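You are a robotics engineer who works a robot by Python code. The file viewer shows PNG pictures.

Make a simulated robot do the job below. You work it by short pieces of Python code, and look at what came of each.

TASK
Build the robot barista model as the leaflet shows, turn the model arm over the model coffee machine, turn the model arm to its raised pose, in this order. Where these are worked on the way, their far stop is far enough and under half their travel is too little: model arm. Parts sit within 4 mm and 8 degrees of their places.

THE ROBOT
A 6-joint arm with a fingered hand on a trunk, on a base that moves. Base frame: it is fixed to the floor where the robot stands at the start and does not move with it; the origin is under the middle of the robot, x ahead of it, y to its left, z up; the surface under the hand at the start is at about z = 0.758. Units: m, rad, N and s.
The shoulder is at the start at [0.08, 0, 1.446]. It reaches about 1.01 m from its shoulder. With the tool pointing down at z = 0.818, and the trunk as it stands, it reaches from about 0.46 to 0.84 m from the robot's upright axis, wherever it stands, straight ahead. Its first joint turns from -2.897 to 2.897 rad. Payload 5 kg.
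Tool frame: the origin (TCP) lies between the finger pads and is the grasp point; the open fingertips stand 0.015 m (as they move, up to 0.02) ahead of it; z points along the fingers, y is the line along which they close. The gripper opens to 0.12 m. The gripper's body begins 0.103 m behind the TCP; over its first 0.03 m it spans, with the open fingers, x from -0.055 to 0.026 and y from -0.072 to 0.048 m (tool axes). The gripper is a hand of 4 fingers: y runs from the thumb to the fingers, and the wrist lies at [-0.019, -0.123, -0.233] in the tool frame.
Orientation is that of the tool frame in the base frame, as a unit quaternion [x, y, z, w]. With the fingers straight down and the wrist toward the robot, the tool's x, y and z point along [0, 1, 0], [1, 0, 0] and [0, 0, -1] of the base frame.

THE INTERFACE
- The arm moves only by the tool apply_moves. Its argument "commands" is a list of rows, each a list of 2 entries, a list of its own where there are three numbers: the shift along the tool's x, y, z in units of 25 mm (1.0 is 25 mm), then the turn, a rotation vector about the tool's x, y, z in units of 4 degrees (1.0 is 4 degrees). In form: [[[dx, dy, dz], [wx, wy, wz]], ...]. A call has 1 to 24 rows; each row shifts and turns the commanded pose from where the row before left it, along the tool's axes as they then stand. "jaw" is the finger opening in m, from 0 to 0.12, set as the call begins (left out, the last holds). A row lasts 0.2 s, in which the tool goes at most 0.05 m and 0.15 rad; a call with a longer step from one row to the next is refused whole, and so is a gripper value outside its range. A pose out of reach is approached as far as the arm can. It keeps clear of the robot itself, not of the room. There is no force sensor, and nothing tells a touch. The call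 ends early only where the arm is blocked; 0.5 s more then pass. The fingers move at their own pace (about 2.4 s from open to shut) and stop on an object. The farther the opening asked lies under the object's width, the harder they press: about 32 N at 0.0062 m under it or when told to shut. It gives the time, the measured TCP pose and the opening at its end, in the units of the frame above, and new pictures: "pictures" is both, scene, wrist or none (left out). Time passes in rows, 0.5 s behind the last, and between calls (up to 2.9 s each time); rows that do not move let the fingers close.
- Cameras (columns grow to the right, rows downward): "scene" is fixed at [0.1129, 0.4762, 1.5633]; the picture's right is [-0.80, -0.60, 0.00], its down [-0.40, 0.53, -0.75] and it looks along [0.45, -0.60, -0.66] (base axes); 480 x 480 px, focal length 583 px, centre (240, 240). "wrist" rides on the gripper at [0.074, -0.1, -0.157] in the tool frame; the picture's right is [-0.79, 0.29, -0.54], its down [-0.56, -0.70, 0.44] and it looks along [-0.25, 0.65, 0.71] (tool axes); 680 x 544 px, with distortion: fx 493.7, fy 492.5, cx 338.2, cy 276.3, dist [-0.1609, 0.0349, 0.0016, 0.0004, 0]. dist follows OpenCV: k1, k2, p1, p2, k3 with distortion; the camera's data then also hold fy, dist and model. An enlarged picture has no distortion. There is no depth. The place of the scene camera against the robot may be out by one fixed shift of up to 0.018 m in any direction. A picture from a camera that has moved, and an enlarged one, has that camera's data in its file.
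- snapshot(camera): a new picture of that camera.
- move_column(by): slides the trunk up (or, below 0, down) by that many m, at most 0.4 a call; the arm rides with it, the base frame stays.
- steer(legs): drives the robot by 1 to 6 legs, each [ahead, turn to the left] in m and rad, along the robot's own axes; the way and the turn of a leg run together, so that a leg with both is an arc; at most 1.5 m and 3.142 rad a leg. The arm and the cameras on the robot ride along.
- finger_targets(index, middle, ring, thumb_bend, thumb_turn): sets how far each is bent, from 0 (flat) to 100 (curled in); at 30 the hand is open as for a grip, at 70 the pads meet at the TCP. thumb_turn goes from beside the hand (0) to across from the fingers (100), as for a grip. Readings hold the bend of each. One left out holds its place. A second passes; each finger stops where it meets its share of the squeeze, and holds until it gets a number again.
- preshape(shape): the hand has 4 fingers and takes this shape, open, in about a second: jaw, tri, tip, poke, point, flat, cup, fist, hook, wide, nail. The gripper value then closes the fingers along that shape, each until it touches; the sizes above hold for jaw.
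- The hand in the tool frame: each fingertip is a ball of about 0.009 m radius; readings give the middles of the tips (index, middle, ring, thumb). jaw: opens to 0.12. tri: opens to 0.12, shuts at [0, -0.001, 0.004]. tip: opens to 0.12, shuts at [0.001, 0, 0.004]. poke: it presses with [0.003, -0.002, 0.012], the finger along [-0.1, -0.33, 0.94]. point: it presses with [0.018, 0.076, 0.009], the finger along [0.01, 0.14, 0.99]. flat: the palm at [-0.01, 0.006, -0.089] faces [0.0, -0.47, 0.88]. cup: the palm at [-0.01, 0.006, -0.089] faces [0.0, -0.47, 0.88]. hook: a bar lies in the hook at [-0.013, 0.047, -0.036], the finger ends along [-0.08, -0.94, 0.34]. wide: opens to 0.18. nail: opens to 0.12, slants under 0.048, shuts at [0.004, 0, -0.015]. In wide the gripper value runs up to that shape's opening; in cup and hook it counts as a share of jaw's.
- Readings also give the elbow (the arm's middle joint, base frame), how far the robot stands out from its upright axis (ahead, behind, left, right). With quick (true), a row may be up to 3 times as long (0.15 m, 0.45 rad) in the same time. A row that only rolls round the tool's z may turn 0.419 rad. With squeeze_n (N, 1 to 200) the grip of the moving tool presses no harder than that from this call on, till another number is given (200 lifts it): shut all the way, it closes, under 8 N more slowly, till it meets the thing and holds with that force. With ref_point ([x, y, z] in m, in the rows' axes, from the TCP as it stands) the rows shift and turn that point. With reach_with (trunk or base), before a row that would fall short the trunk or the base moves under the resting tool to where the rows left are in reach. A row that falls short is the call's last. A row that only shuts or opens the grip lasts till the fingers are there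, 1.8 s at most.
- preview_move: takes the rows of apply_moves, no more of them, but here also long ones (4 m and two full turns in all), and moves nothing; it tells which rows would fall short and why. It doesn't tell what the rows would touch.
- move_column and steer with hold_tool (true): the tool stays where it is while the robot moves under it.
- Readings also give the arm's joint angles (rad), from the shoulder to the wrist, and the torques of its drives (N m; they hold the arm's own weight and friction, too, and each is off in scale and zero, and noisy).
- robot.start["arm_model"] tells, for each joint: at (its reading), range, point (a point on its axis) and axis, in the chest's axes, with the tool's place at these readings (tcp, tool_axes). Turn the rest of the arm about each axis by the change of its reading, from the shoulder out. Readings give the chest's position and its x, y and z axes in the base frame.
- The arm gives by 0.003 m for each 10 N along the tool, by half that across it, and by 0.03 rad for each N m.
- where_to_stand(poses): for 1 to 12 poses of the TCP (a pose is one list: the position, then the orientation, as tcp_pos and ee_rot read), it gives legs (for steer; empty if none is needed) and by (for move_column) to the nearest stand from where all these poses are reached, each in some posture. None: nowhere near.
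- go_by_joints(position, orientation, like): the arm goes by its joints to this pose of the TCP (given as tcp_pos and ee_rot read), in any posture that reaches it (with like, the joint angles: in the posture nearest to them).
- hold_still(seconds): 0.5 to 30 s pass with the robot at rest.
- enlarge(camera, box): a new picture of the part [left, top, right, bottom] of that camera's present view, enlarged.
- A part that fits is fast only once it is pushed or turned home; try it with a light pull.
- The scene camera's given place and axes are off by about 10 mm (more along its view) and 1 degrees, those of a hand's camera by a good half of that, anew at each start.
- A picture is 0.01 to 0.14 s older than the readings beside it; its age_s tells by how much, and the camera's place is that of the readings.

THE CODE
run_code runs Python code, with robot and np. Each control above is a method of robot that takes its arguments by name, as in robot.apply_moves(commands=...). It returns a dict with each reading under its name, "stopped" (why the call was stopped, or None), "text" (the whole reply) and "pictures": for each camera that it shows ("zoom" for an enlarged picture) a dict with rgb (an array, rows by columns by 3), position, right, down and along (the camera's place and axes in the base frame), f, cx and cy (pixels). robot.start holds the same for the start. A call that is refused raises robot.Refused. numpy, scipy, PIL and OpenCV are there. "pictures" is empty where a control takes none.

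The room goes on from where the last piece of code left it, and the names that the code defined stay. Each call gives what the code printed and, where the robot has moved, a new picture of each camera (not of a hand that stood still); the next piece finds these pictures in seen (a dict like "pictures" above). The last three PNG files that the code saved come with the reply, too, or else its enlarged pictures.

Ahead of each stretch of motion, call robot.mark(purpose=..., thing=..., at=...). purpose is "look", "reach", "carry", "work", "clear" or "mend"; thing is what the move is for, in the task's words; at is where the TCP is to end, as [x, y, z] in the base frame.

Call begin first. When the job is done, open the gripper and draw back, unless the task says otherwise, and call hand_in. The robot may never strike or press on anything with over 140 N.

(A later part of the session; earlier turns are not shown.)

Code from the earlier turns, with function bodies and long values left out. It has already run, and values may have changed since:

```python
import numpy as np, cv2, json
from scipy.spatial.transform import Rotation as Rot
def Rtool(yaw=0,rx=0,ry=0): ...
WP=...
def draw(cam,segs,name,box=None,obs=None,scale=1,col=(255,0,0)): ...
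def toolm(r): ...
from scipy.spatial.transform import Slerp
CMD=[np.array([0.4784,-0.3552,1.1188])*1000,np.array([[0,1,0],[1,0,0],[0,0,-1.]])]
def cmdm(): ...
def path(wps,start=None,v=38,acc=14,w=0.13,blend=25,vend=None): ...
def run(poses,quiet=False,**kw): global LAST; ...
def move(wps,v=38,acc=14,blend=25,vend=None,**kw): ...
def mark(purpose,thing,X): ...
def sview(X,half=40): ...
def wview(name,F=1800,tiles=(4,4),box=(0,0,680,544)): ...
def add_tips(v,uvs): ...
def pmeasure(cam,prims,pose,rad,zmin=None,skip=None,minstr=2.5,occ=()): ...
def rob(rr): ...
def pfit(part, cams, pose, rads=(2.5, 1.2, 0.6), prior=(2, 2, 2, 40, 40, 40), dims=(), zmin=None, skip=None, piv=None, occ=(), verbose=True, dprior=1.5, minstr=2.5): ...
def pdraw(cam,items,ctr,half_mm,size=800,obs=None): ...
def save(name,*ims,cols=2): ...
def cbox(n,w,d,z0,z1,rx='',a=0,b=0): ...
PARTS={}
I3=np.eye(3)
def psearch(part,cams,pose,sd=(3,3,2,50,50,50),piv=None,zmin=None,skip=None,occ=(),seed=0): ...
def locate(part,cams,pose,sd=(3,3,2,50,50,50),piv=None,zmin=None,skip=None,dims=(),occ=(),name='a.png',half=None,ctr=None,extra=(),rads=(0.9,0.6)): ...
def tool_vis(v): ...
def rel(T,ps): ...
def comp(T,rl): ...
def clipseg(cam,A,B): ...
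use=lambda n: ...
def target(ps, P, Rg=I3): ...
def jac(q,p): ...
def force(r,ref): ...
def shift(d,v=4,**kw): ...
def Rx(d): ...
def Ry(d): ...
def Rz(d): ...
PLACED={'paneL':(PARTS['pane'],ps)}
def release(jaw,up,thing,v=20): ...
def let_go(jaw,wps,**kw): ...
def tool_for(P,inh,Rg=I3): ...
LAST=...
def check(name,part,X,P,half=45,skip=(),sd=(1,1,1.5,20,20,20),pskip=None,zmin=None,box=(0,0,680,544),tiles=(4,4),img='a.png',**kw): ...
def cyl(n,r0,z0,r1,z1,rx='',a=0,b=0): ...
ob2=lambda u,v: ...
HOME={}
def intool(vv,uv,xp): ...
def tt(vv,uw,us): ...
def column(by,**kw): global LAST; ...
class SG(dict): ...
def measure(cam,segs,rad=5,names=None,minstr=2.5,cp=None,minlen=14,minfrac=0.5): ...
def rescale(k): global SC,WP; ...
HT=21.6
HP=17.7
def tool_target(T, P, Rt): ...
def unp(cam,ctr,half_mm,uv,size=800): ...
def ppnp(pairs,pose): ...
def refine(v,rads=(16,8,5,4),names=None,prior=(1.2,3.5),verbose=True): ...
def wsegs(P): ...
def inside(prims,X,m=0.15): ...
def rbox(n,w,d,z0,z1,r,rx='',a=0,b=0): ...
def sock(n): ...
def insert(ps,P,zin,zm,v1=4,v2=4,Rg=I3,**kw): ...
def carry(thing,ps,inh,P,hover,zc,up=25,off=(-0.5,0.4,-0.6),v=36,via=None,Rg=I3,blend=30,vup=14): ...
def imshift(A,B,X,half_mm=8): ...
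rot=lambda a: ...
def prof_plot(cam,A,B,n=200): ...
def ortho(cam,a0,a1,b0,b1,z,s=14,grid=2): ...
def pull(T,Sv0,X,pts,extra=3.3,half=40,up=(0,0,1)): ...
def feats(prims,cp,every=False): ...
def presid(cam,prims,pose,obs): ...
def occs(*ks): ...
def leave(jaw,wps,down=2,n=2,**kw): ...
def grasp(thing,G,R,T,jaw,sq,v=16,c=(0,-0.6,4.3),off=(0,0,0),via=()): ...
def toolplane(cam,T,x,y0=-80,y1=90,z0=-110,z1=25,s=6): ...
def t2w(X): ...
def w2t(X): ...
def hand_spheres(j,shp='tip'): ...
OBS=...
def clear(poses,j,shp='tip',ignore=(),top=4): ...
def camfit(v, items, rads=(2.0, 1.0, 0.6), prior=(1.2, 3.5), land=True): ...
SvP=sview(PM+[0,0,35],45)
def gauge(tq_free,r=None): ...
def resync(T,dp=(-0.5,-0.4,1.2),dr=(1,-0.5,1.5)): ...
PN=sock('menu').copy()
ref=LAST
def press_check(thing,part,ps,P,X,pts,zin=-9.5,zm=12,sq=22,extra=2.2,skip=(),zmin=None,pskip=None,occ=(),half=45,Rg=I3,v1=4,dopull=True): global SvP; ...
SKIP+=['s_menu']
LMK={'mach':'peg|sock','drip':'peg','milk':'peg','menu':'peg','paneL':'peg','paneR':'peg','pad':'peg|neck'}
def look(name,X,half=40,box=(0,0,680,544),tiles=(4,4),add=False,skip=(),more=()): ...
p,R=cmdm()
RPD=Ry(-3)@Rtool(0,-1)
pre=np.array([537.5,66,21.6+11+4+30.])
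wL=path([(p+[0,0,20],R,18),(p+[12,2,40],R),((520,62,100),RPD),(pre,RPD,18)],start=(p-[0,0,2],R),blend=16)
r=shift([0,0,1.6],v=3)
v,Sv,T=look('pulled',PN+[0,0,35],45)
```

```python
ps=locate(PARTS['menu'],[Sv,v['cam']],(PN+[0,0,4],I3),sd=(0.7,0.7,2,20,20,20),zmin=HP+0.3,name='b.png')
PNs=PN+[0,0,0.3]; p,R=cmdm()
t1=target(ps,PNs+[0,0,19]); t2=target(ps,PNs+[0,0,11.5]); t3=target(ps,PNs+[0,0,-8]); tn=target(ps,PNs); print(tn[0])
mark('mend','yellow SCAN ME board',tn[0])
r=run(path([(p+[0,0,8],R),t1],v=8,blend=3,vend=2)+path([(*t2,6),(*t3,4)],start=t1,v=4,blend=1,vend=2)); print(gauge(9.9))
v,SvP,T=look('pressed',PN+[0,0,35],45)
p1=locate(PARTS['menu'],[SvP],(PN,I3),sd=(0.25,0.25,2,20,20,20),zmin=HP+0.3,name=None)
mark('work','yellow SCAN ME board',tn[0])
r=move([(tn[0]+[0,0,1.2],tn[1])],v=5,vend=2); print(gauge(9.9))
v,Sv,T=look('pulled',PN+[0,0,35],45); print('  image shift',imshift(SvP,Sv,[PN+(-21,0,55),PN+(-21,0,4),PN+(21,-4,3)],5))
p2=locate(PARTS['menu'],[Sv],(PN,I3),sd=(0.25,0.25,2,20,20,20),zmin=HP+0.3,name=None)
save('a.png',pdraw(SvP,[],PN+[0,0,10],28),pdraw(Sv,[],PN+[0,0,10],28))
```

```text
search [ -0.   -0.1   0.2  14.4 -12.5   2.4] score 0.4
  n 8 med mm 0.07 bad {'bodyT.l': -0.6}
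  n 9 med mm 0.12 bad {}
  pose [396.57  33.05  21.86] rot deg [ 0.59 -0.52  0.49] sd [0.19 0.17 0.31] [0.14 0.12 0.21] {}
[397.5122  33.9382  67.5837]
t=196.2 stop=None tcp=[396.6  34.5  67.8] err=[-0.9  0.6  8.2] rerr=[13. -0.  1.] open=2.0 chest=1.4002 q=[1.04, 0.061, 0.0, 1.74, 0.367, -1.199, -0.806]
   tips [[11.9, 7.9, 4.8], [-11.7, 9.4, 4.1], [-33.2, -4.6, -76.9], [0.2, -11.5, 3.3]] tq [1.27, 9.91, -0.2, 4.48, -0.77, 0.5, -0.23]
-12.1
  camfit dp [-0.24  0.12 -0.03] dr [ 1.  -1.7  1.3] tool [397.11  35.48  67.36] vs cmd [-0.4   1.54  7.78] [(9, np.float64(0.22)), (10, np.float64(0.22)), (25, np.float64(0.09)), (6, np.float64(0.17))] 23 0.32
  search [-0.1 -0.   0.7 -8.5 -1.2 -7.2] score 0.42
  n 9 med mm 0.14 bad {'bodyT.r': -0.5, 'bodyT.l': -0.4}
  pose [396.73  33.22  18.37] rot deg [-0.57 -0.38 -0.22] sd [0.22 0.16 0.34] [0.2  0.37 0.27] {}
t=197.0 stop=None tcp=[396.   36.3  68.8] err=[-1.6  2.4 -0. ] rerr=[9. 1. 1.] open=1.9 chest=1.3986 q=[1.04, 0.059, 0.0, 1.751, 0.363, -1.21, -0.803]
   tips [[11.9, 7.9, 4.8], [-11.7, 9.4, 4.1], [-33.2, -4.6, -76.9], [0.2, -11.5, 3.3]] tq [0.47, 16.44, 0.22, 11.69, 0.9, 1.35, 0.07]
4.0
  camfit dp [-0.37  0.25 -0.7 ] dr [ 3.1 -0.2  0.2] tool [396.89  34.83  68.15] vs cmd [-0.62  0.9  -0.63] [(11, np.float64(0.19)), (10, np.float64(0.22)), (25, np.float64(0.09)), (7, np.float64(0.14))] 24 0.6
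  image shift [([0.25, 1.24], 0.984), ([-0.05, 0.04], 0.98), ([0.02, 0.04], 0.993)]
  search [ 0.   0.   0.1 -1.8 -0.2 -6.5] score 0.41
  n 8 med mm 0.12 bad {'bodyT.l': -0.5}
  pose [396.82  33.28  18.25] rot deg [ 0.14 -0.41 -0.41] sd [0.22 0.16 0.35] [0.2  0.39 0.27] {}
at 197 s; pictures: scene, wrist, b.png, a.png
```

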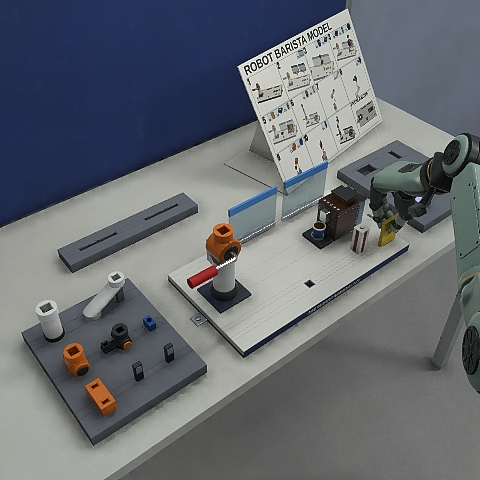

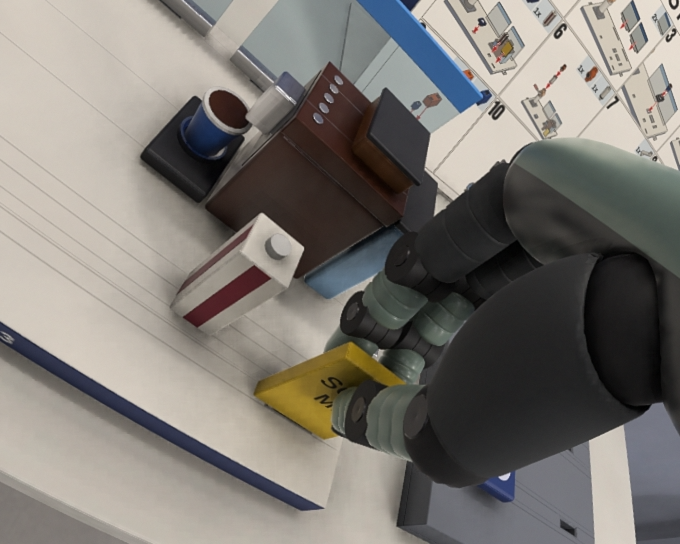

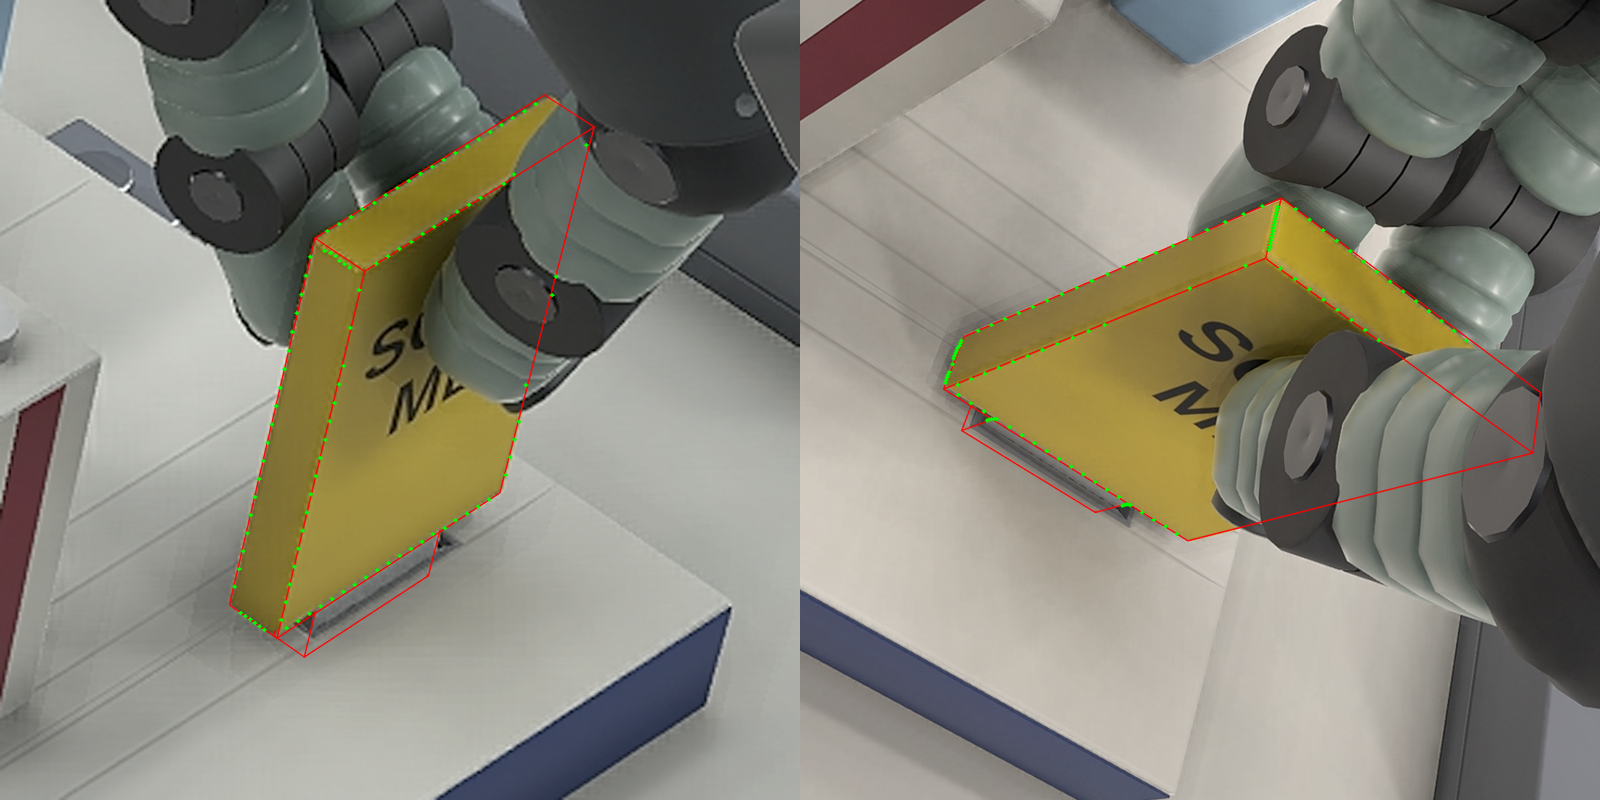

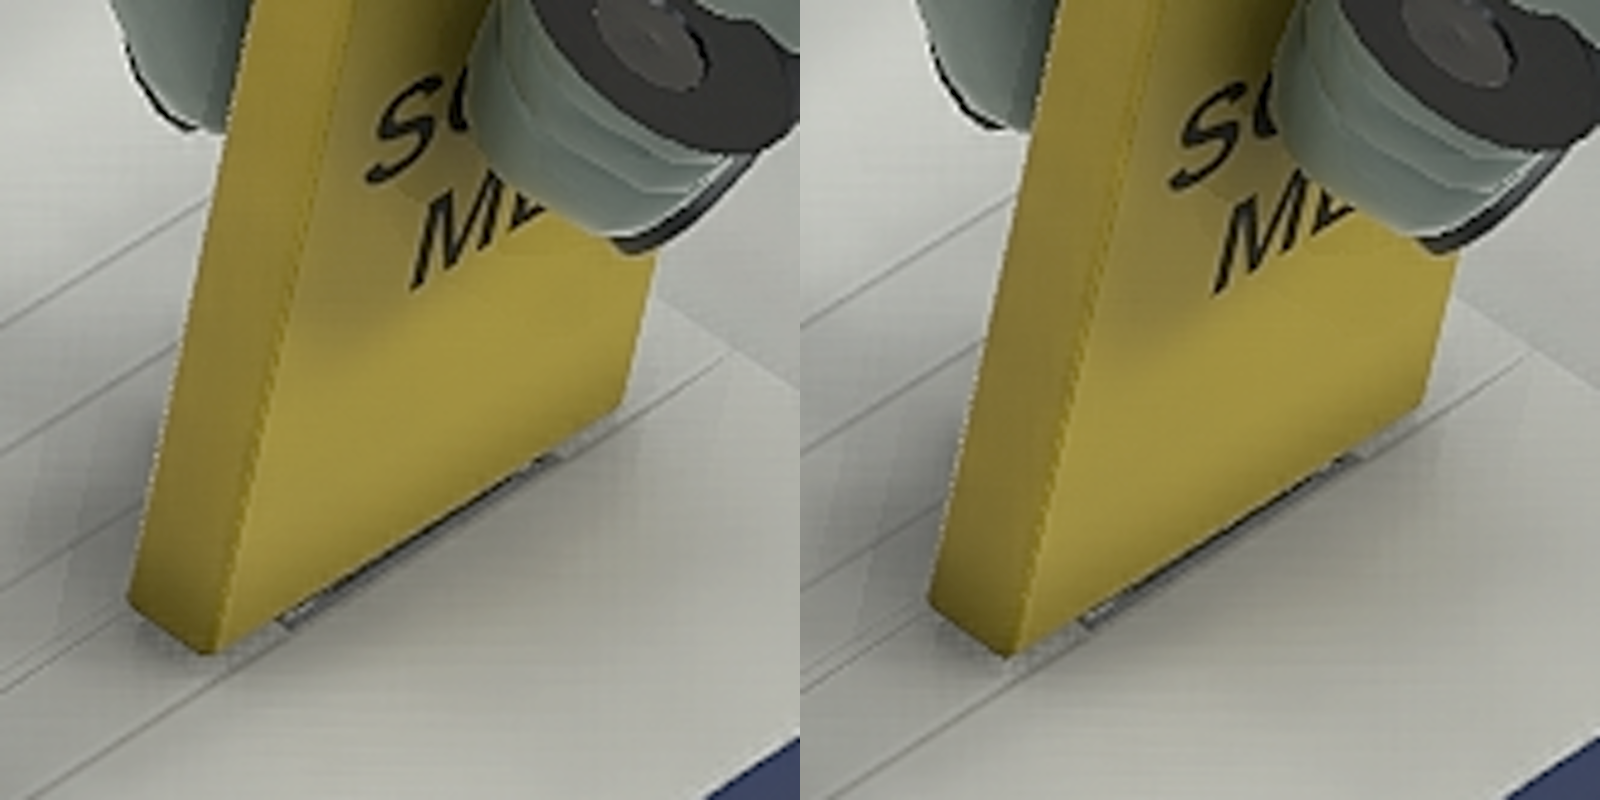

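```python
RPD=Rtool(0,-0.5); p,R=cmdm()
pre=np.array([537.5,65.6,38+24.])
mark('clear','yellow SCAN ME board',p+[12,2,40]); mark('reach','blue pad',pre-[0,0,24])
leave(0.056,[(p+[0,0,20],R,18),(p+[12,2,38],R),((525,63,92),RPD),(pre,RPD,18)],down=1.2,n=1,blend=16)
v,Sv,T=look('pad0',HOME['pad']+[0,0,15],35)
ps=locate(PARTS['pad'],[Sv,v['cam']],(HOME['pad'],I3),sd=(1,1,0.5,10,10,20),zmin=HT+0.5)
S4=sview(PN+[0,0,35],45); p3=locate(PARTS['menu'],[S4],(PN,I3),sd=(0.25,0.25,2,20,20,20),zmin=HP+0.3,name='b.png')
```

```text
t=199.7 stop=None tcp=[537.2  66.9  64.4] err=[-0.3  1.3  2.4] rerr=[ 5.  2. -1.] open=54.7 chest=1.3977 q=[1.223, 0.487, 0.0, 1.134, 0.56, -1.26, -1.044]
   tips [[11.0, 36.6, 4.5], [-10.8, 36.9, 4.8], [-33.5, -8.9, -65.9], [-0.6, -37.8, 3.3]] tq [-0.31, 22.78, -0.07, 9.91, 0.9, 0.82, 0.1]
  camfit dp [-0.97 -1.   -2.4 ] dr [0.9 0.1 1.1] tool [535.76  64.85  62.88] vs cmd [-1.74 -0.75  0.88] [(3, np.float64(0.11))] 28 0.43
  search [-0.2 -0.2  0.  -2.9  2.4 -0.2] score 0.57
  n 10 med mm 0.08 bad {'bodyB.f': 0.4}
  n 11 med mm 0.03 bad {}
  pose [537.26  64.81  21.69] rot deg [-0.24  0.2   0.01] sd [0.12 0.13 0.16] [0.29 0.29 0.33] {}
  search [-0.1  0.   0.6  3.3 -5.8 -4.8] score 0.62
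  n 9 med mm 0.06 bad {}
  pose [396.71  33.29  18.38] rot deg [ 0.23 -0.31 -0.29] sd [0.22 0.16 0.32] [0.19 0.31 0.25] {}
at 200 s; pictures: scene, wrist, a.png, b.png
```

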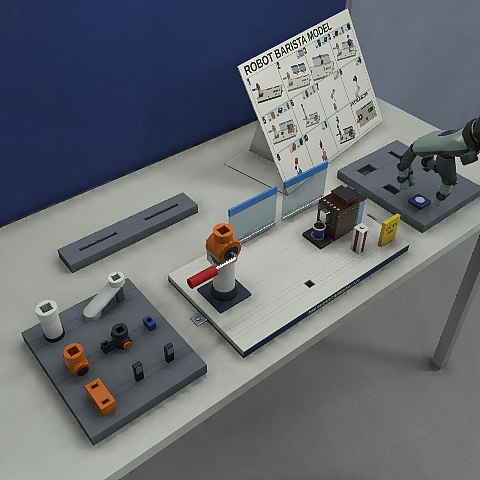

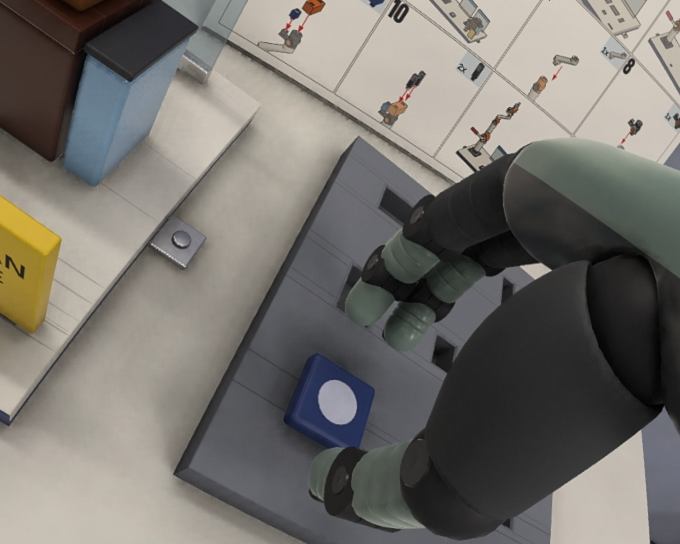

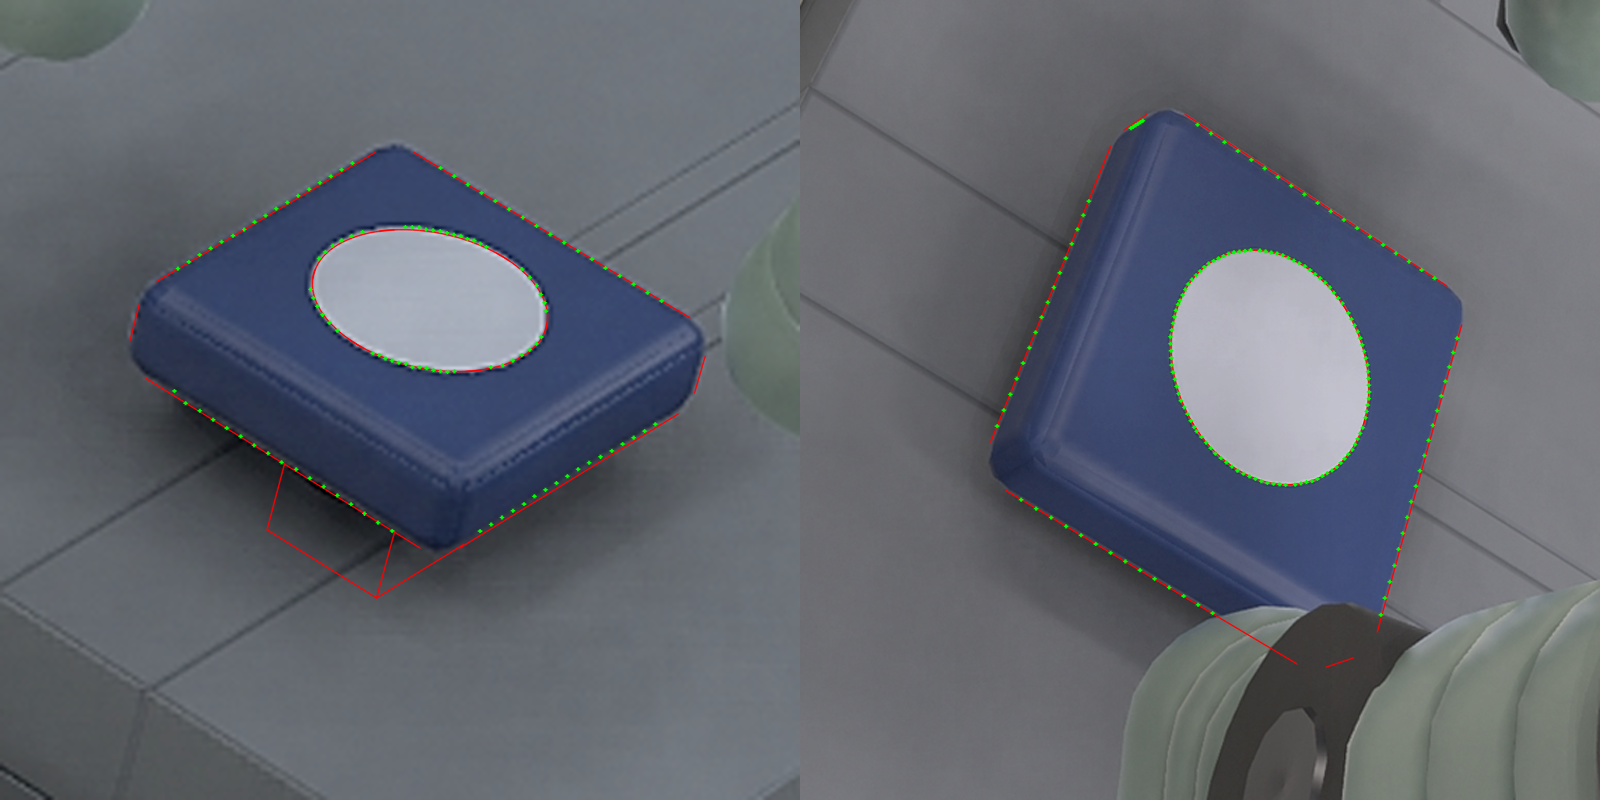

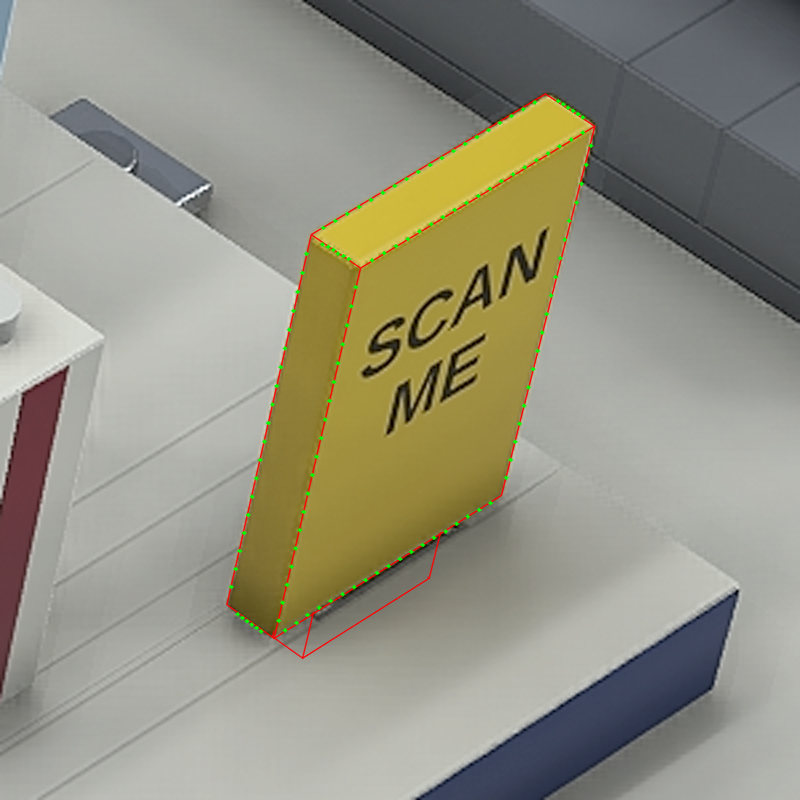

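```python
RPD=Rtool(0,-1.3)
r=grasp('blue pad',[537.3,64.9,32.9],RPD,T,0.046,16,v=12,c=(0,-0.9,4.0))
v,Sv,T=look('pad1',HOME['pad']+[0,0,15],35)
ps=locate(PARTS['pad'],[Sv,v['cam']],ps,sd=(1,1,0.7,30,30,40),zmin=HT+0.5)
INH=rel(T,ps); print([(ps[1].T@(T[0]+T[1]@np.array(LAST['fingertips'][i])*1000-ps[0])).round(1) for i in (0,1,3)])
```

```text
t=200.7 stop=None tcp=[539.4  67.2  38.4] err=[0.4 0.8 2.3] rerr=[-0. -3. -2.] open=44.7 chest=1.3977 q=[1.225, 0.499, 0.0, 1.033, 0.581, -1.18, -1.1]
   tips [[11.7, 32.1, 5.7], [-10.4, 31.3, 3.6], [-33.5, -8.9, -65.9], [0.0, -32.3, 4.4]] tq [-0.3, 22.52, 0.06, 9.79, 0.9, 0.5, 0.04]
t=201.8 stop=None tcp=[538.4  65.9  37. ] err=[-0.7 -0.5  0.9] rerr=[ 1. -1. -4.] open=32.3 chest=1.3977 q=[1.225, 0.499, 0.0, 1.035, 0.579, -1.182, -1.1]
   tips [[11.7, 25.1, 5.4], [-11.6, 24.9, 3.1], [-32.8, -7.2, -67.9], [1.2, -24.4, 3.2]] tq [0.37, 23.31, -0.29, 9.68, 1.17, 0.87, -0.01]
pad1 n 30 med 0.4 bad {'trT.f#2': -1.9} dp [-1.2  -0.62  0.  ] dr [ 2.1 -1.1 -1.2] sd [0.04 0.06 0.09 0.38 0.17 0.23]
  tool vis [538.21  66.39  37.11] vs cmd [-0.83 -0.07  1.07] [ 1.5 -5.2 -0.9]
  search [-0.2  0.4  0.2 -1.9 -5.9 -5.5] score 0.5
  n 10 med mm 0.2 bad {'bodyB.f': 0.5}
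  n 10 med mm 0.03 bad {}
  pose [536.98  65.25  21.74] rot deg [-0.27  0.39  0.18] sd [0.14 0.16 0.18] [0.32 0.3  0.39] {}
[array([-10.4,  26.3,  10.4]), array([12.9, 26. , 13. ]), array([ -0.1, -23.3,  11.6])]
at 202 s; pictures: scene, wrist, a.png
```

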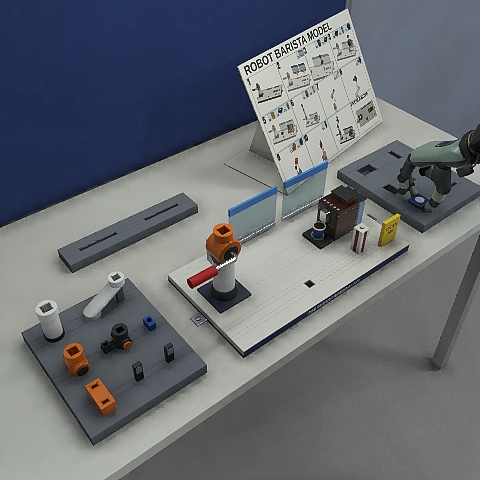

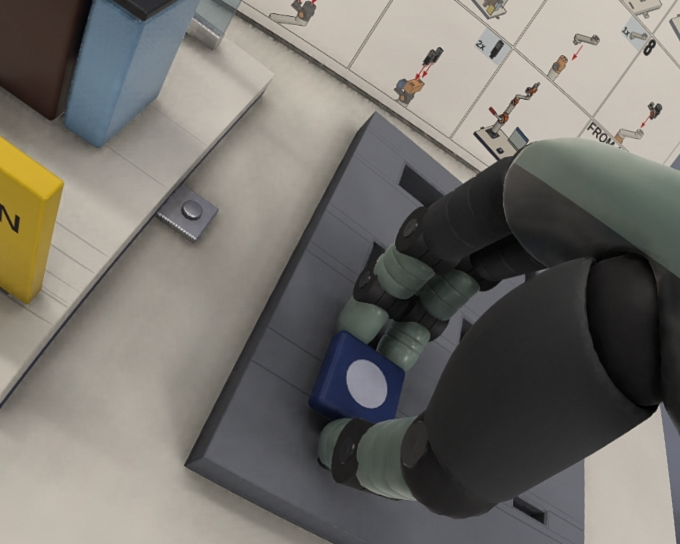

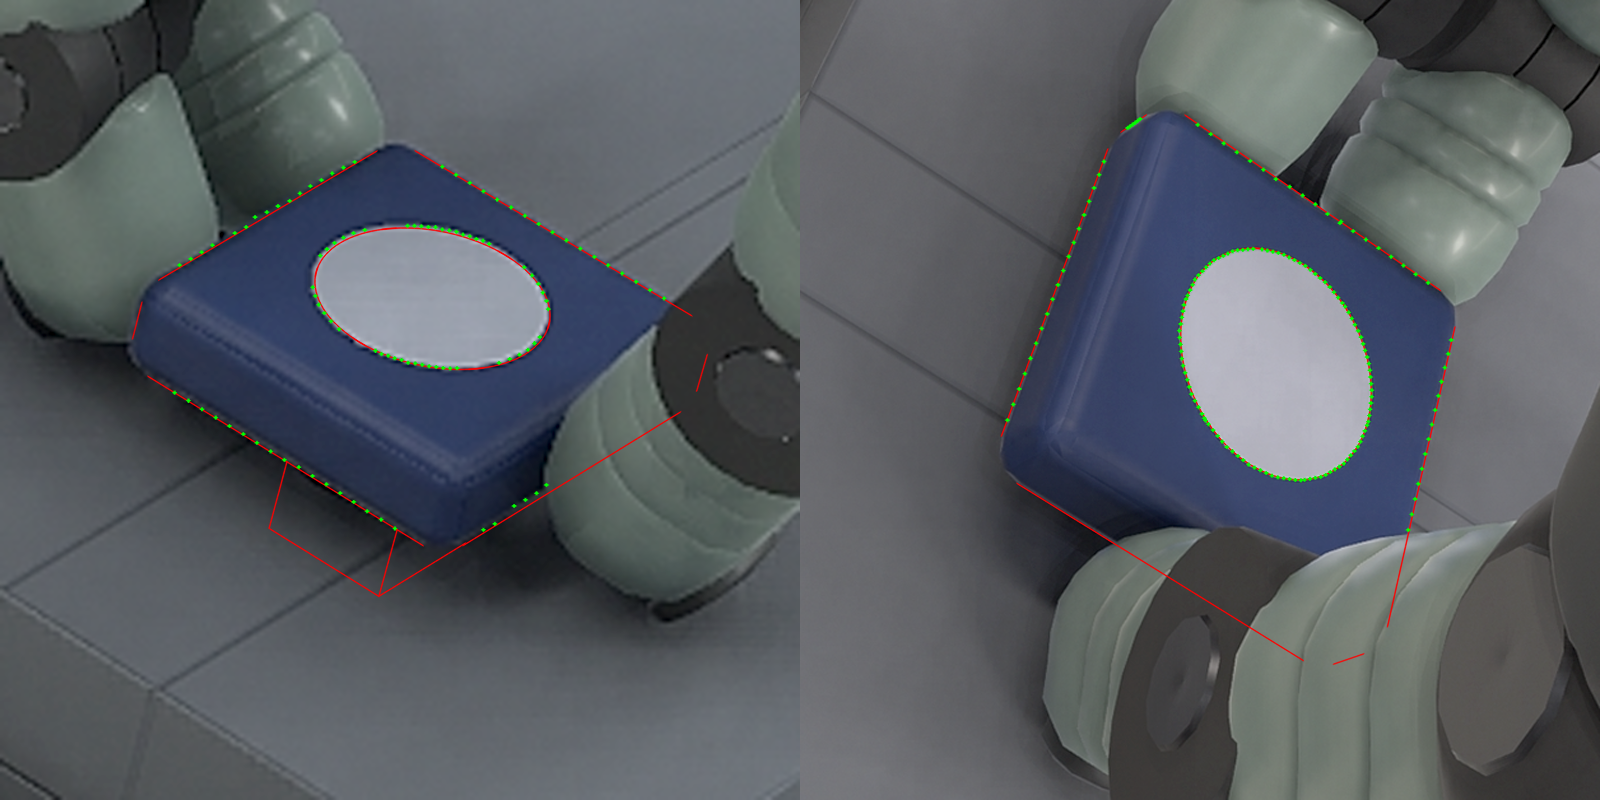

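```python
PP=sock('pad').copy(); del OBS['padT']
def carry2(thing,inh,P,hover,wps,j,shp,off=(0.3,0,-0.8),v=36,blend=30,Rg=I3,ignore=(),vup=12,go=True):
    pt,Rt=tool_for(np.array(P,float)+[0,0,hover],inh,Rg); pt=pt+off; p,R=cmdm()
    W_=[]
    for w_ in wps:
        x=np.array(w_[0],float); s=w_[1]
        W_.append((x,Slerp([0,1],Rot.from_matrix([R,Rt]))(s).as_matrix() if np.isscalar(s) else s,*w_[2:]))
    ws=path(W_+[(pt,Rt,16)],v=v,blend=blend); clear(ws[2:],j,shp,ignore=ignore)
    if go: mark('carry',thing,pt-[0,0,hover]); return run(ws)
    return ws
p,R=cmdm(); pt,Rt=tool_for(PP,INH)
wps=[(p+[0,0,22],0,12),((505,60,118),0),((285,48,122),1),((pt[0]+6,pt[1],80),1)]
ws=carry2('blue pad',INH,PP,16,wps,33,'tri',go=False)
print([ (int(a[0]),int(a[2]-25)) for a,b in ws])
r=carry2('blue pad',INH,PP,16,wps,33,'tri'); ref=LAST
v,Sv,T=look('pad2',PP+[0,0,30],35,skip=['s_pad'])
ps=locate(PARTS['pad'],[Sv,v['cam']],comp(T,INH),sd=(1,1,1,60,60,40),piv=(0,0,11))
print(rel(T,ps)[0],INH[0],[(ps[1].T@(T[0]+T[1]@np.array(LAST['fingertips'][i])*1000-ps[0])).round(1) for i in (0,1,3)])
```

```text
clearance [('plate', (17.0, 'index', 15)), ('hop', (17.6, 'index', 6)), ('mach', (21.1, 'index', 6)), ('tank', (24.2, 'index', 5))] rows 16
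[(539, 21), (537, 34), (529, 49), (517, 71), (498, 88), (474, 93), (442, 94), (408, 94), (374, 95), (340, 95), (311, 96), (286, 93), (262, 85), (235, 72), (214, 61), (202, 49), (198, 33), (196, 23)]
  clearance [('plate', (17.0, 'index', 15)), ('hop', (17.6, 'index', 6)), ('mach', (21.1, 'index', 6)), ('tank', (24.2, 'index', 5))] rows 16
t=205.8 stop=None tcp=[197.2  45.7  50.2] err=[ 0.8 -0.6  1.9] rerr=[ 2. -3.  1.] open=30.9 chest=1.3977 q=[0.646, -0.14, 0.0, 1.913, 0.251, -1.147, -0.424]
   tips [[10.9, 24.1, 4.7], [-12.7, 23.5, 4.2], [-33.0, -5.8, -76.9], [1.2, -24.4, 3.2]] tq [0.69, 9.1, -0.44, 10.62, 0.47, 1.4, 0.02]
  camfit dp [ 0.64 -0.12 -0.21] dr [2.1 0.5 0.8] tool [196.59  46.64  50.61] vs cmd [0.18 0.35 2.33] [(3, np.float64(0.2)), (1, np.float64(0.13)), (25, np.float64(0.13))] 35 0.76
  search [  1.1   1.5  -1.6  -2.8 -28.5  -7.7] score 0.53
  n 11 med mm 0.14 bad {}
  n 10 med mm 0.06 bad {}
  pose [196.86  47.11  33.84] rot deg [ 0.17 -1.85 -0.13] sd [0.18 0.23 0.3 ] [0.34 0.32 0.4 ] {}
[-0.0139  0.0422 16.7837] [ 1.3225 -1.4316 15.335 ] [array([-10.7,  23.8,  12.8]), array([12.9, 23.2, 12.9]), array([ -1. , -24.7,  13. ])]
at 206 s; pictures: scene, wrist, a.png
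```

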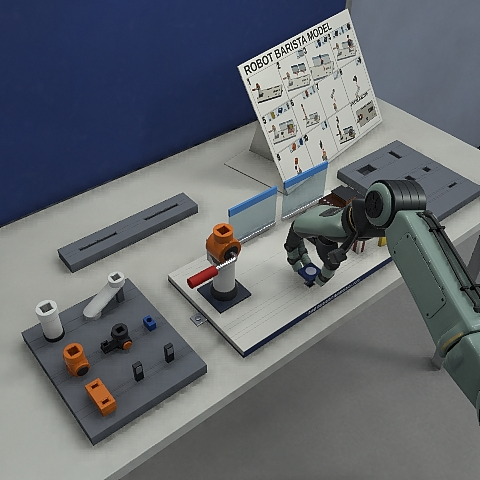

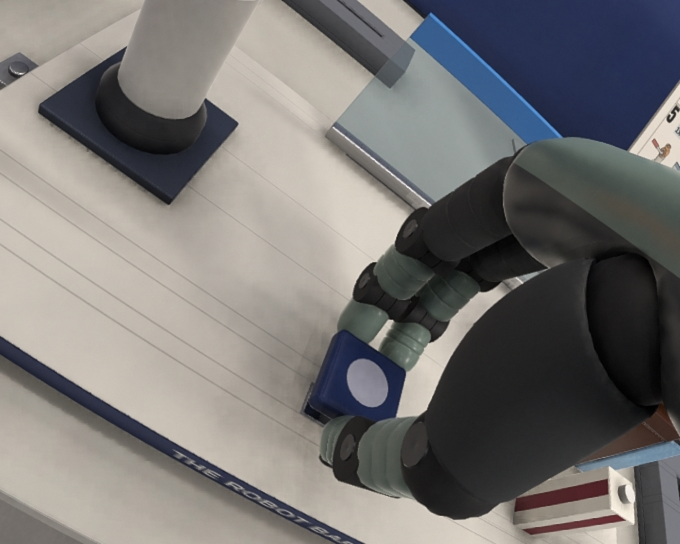

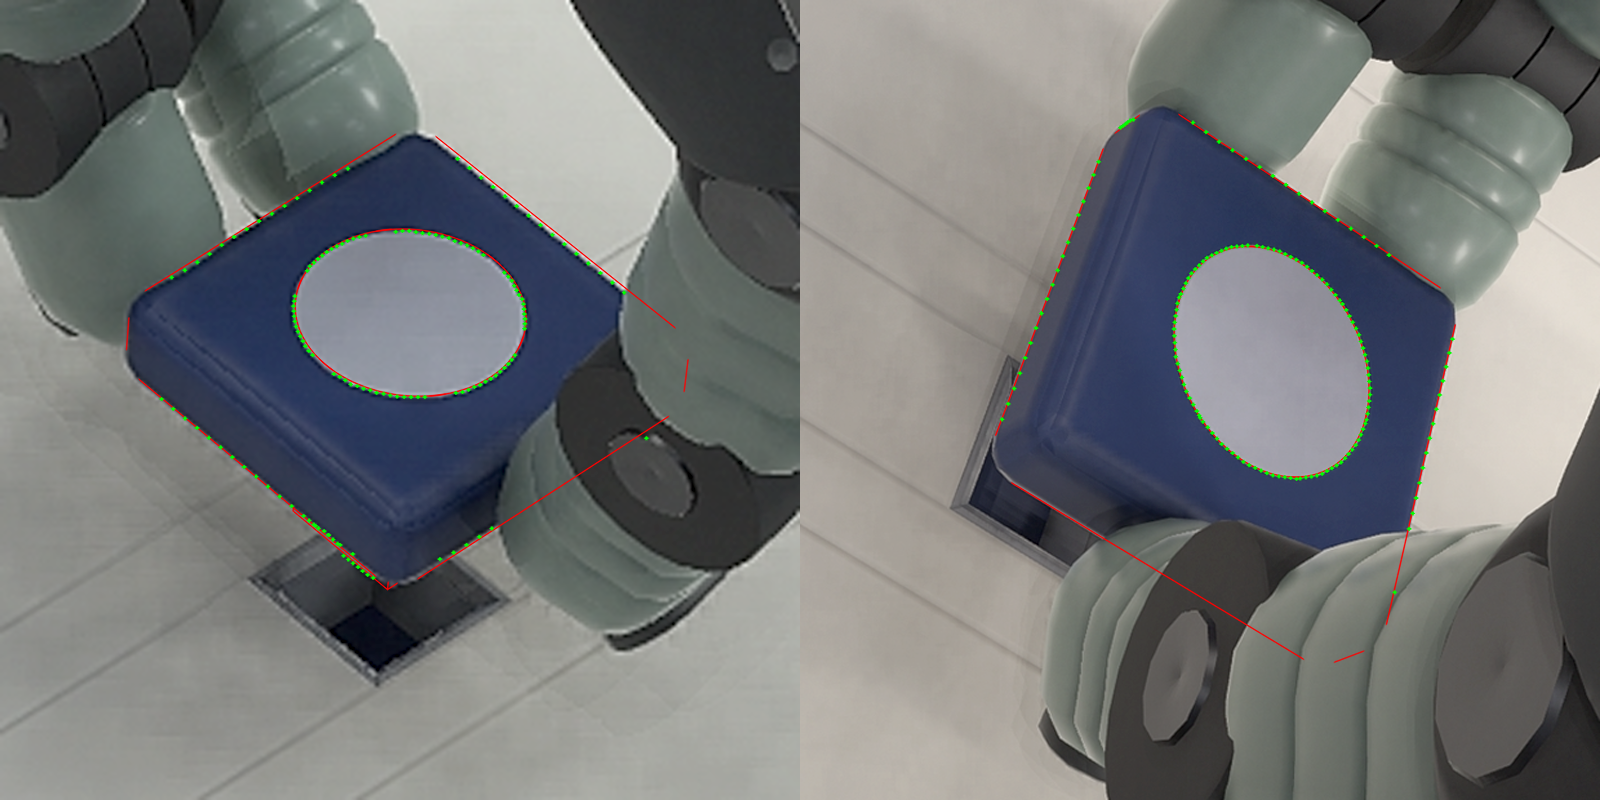

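```python
refine(v); T=tool_vis(v); print(T[0],T[0]-cmdm()[0])
ps=locate(PARTS['pad'],[Sv,v['cam']],comp(T,INH),sd=(1,1,1,60,60,40),piv=(0,0,11))
print(rel(T,ps)[0],INH[0])
draw(v['cam'],{n:s for n,s in wsegs(WP).items() if n in v['obs']},'b.png',obs=v['obs'],scale=0.55);
```

```text
pad2 n 34 med 0.29 bad {'plateT.b#3': 3.5, 'plateT.l#0': -2.5, 'plateT.l#1': -3.0, 'trB.l#2': 2.9, 'cbB.r': -1.7, 'wall1.x#0': -2.8, 'front.x#0': 1.7, 'front.x#1': 1.6, 'qL.f#2': 1.7} dp [ 0.08 -0.21 -0.96] dr [ 4.1 -0.3 -0.1] sd [0.14 0.03 0.09 0.27 0.28 0.28]
[196.2386  46.7701  50.1439] [-0.1729  0.4771  1.8633]
  search [  0.3   0.5   0.  -12.7 -16.7  -9.4] score 0.56
  n 11 med mm 0.07 bad {}
  n 10 med mm 0.05 bad {}
  pose [195.75  46.23  34.69] rot deg [-0.26 -1.43 -0.41] sd [0.18 0.22 0.3 ] [0.33 0.32 0.41] {}
[ 0.7369 -0.9677 15.4213] [ 1.3225 -1.4316 15.335 ]
at 206 s; pictures: a.png, b.png
```

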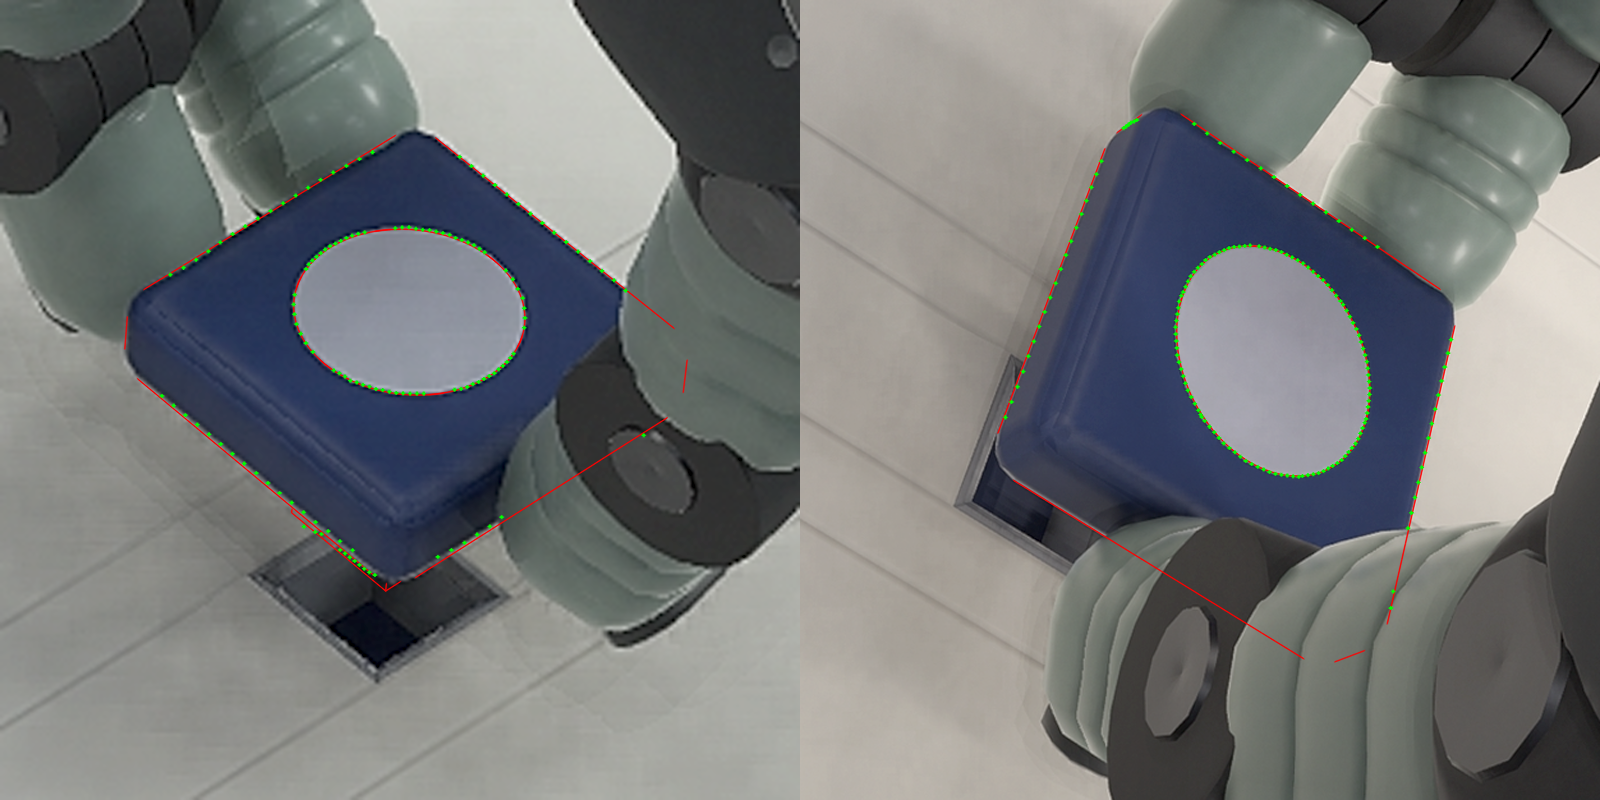

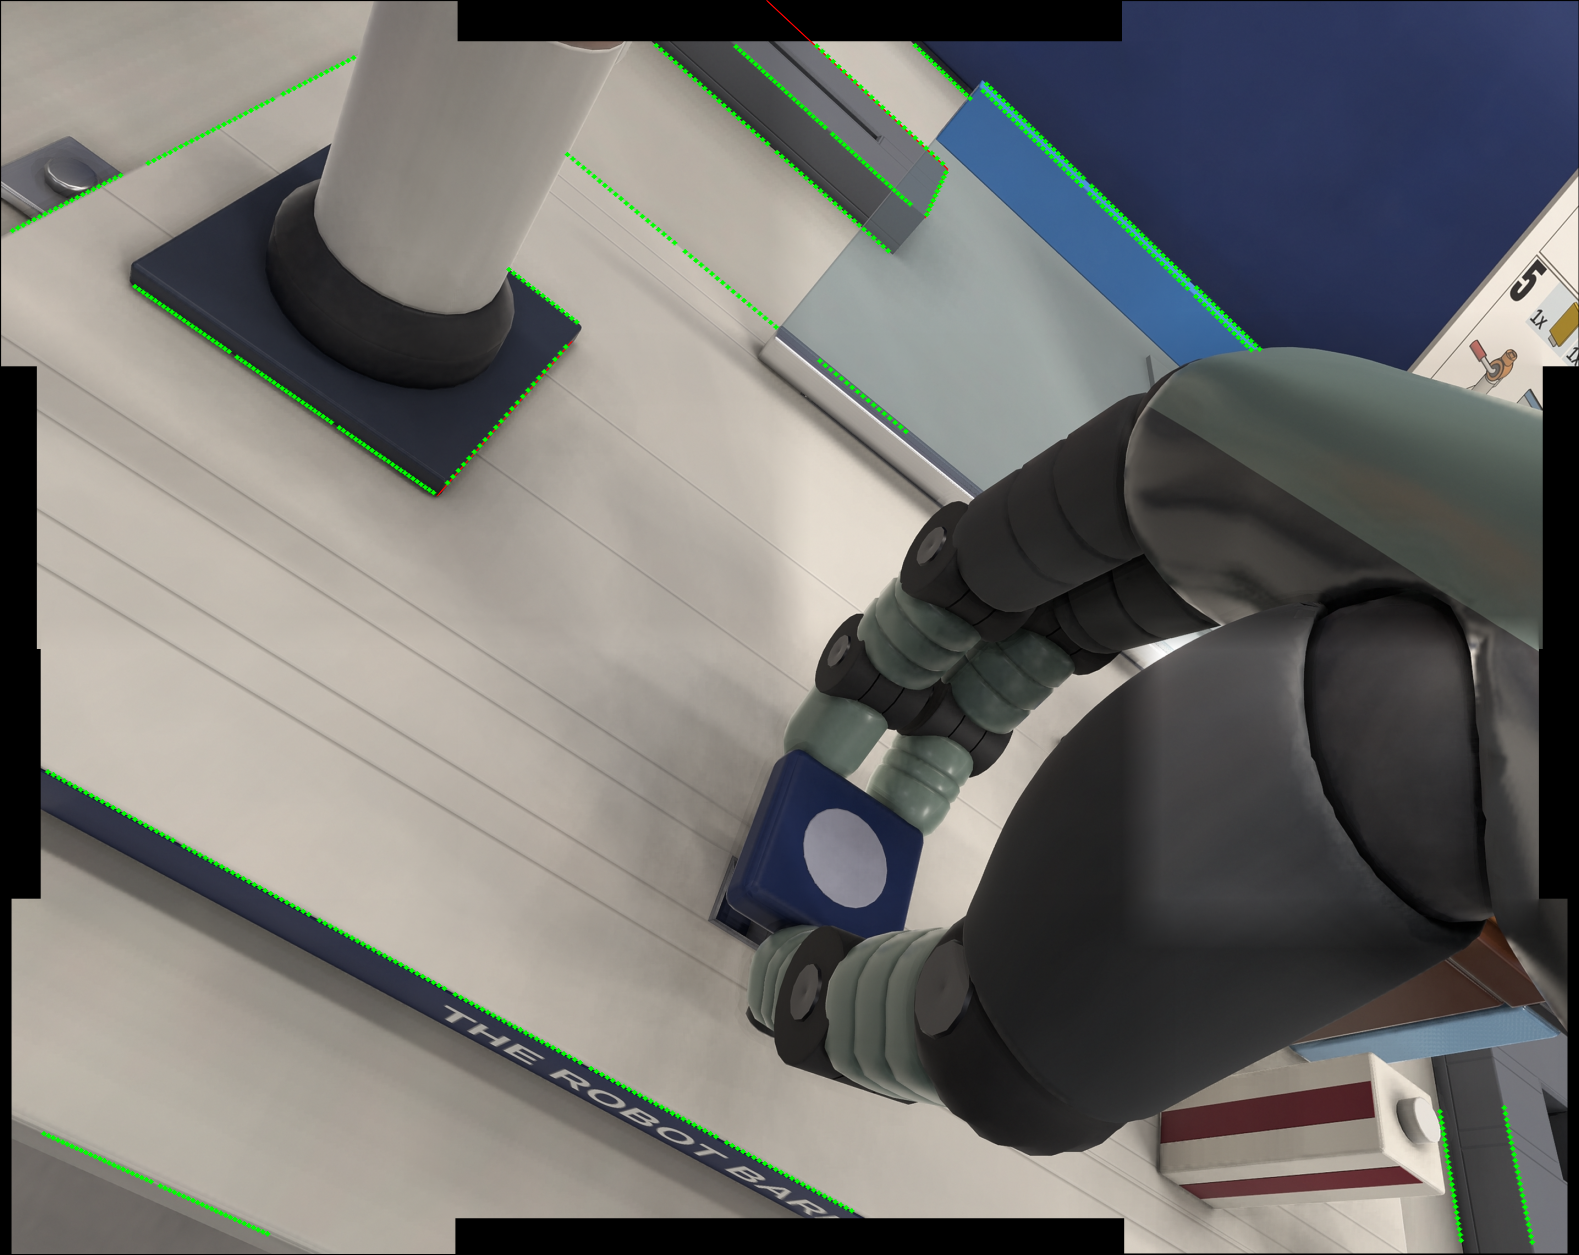

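```python
def look(name,X,half=40,box=(0,0,680,544),tiles=(4,4),add=False,skip=(),items=()):
    v=wview(name,tiles=tiles,box=box); v['skip']=list(SKIP)+list(skip); v['cmd']=(CMD[0].copy(),CMD[1].copy())
    if items: T=camfit(v,items)
    else: refine(v); T=tool_vis(v)
    pc,Rc_=cmdm(); print('  tool vis',T[0].round(2),'vs cmd',(T[0]-pc).round(2),(Rot.from_matrix(T[1]@Rc_.T).as_rotvec()*1000).round(1),'vs read',(T[0]-toolm(LAST)[0]).round(1))
    return v,sview(X,half),T
def press(thing,part,ps,P,X,zin=-8.5,zm=12,sq=22,half=45,Rg=I3,v1=4,skip=(),items=(),zmin=None,pskip=None,occ=()):
    global SvP,TQF
    TQF=ref['joint torques'][3]; mark('work',thing,target(ps,P,Rg)[0])
    r=insert(ps,P,zin,zm,v1=v1,squeeze_n=sq,Rg=Rg); print('  press N',gauge(TQF),force(r,ref).round(1))
    v,Sv,T=look('pressed',X,half,skip=skip,items=items); SvP=Sv
    p1=locate(part,[Sv],(P,Rg),sd=(0.3,0.3,2.5,20,20,20),zmin=zmin,skip=pskip,occ=occ,name=None)
    save('a.png',*[pdraw(c,[(part,p1)],p1[0]+np.array(part.get('c',(0,0,10))),part.get('h',50)) for c in (Sv,v['cam'])])
    return p1,T,v,Sv
def pull2(part,p1,T,X,pts,extra=1.7,half=45,skip=(),items=(),zmin=None,pskip=None,occ=(),hm=5):
    zp=0.6*T[0][2]+0.4*(toolm(LAST)[0][2]-0.5)
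    r=shift([0,0,zp+extra-cmdm()[0][2]],v=5); print('  pull N',gauge(TQF+0.2),force(r,ref).round(1))
    v,Sv,T=look('pulled',X,half,skip=skip,items=items); print('  image shift',imshift(SvP,Sv,pts,hm))
    p2=locate(part,[Sv],p1,sd=(0.3,0.3,2.5,20,20,20),zmin=zmin,skip=pskip,occ=occ,name=None)
    c_=p1[0]+np.array(part.get('c',(0,0,10))); save('b.png',pdraw(SvP,[],c_,part.get('h',50)),pdraw(Sv,[],c_,part.get('h',50)))
    return p2,T,v,Sv
SKIP+=['s_pad']
p1,T,v,Sv=press('blue pad',PARTS['pad'],ps,PP,PP+[0,0,15],sq=24,half=35,zmin=HP+0.5)
if abs(p1[0][2]-HP)<1.0: p2,T,v,Sv=pull2(PARTS['pad'],p1,T,PP+[0,0,15],[PP+(-10,0,16),PP+(0,10,16),PP+(-18,-18,8)],half=35,zmin=HP+0.5)
```

```text
t=207.6 stop=None tcp=[196.2  45.4  32.9] err=[ 0.2  0.2 10.1] rerr=[-1. -3.  2.] open=28.7 chest=1.3985 q=[0.663, -0.134, 0.0, 1.854, 0.291, -1.11, -0.459]
   tips [[11.0, 23.1, 3.0], [-12.6, 24.0, 4.3], [-33.0, -5.8, -76.9], [-1.3, -25.0, 3.4]] tq [0.61, 4.55, -0.59, 3.31, -0.73, 0.46, -0.29]
  press N -16.2 [-1.4 -4.2 18.2]
pressed n 33 med 0.35 bad {'plateT.l#0': -2.5, 'rkT.b': 2.2, 'cbT.b#0': -1.6, 'qL.f#2': 1.5} dp [-0.61  0.01 -1.73] dr [ 4.9 -1.7 -1. ] sd [0.13 0.03 0.06 0.2  0.37 0.27]
  tool vis [194.85  46.44  32.83] vs cmd [-1.13  1.2  10.07] [ 2.3 -5.5  1.8] vs read [-1.4  1.  -0. ]
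  search [-0.   0.  -0.  -3.7  3.9  1.1] score 0.55
  n 10 med mm 0.09 bad {}
  pose [194.94  45.3   17.63] rot deg [-0.27  0.4   0.46] sd [0.24 0.22 0.32] [0.54 0.51 0.68] {}
t=208.6 stop=None tcp=[196.3  45.9  33.7] err=[ 0.3  0.6 -0.7] rerr=[ 3. -1.  2.] open=28.3 chest=1.3981 q=[0.665, -0.141, 0.0, 1.864, 0.297, -1.11, -0.463]
   tips [[12.3, 23.8, 4.1], [-12.6, 24.0, 4.3], [-32.6, -4.4, -77.8], [-0.3, -25.2, 4.2]] tq [0.31, 11.25, -1.0, 12.43, 0.96, 1.77, 0.11]
  pull N 3.6 [ 0.8 -0.1 -4.2]
pulled n 33 med 0.28 bad {'plateT.l#1': -1.8, 'plateT.l#2': 1.6, 'rkT.b': 2.3, 'qL.f#2': 1.9} dp [-1.65 -0.53 -0.89] dr [ 4.6 -3.  -1.7] sd [0.12 0.03 0.06 0.21 0.36 0.28]
  tool vis [195.07  46.26  33.26] vs cmd [-0.91  1.01 -1.09] [ 4.4 -4.9  2.9] vs read [-1.3  0.4 -0.4]
  image shift [([-0.01, 0.01], 1.0), ([0.0, -0.01], 1.0), ([-0.01, 0.01], 0.999)]
  search [-0.  -0.   0.   1.3 -2.6 -0.1] score 0.54
  n 9 med mm 0.06 bad {}
  pose [194.93  45.28  17.65] rot deg [-0.08  0.34  0.97] sd [0.24 0.22 0.32] [0.56 0.51 0.76] {}
at 209 s; pictures: scene, wrist, a.png, b.png
```

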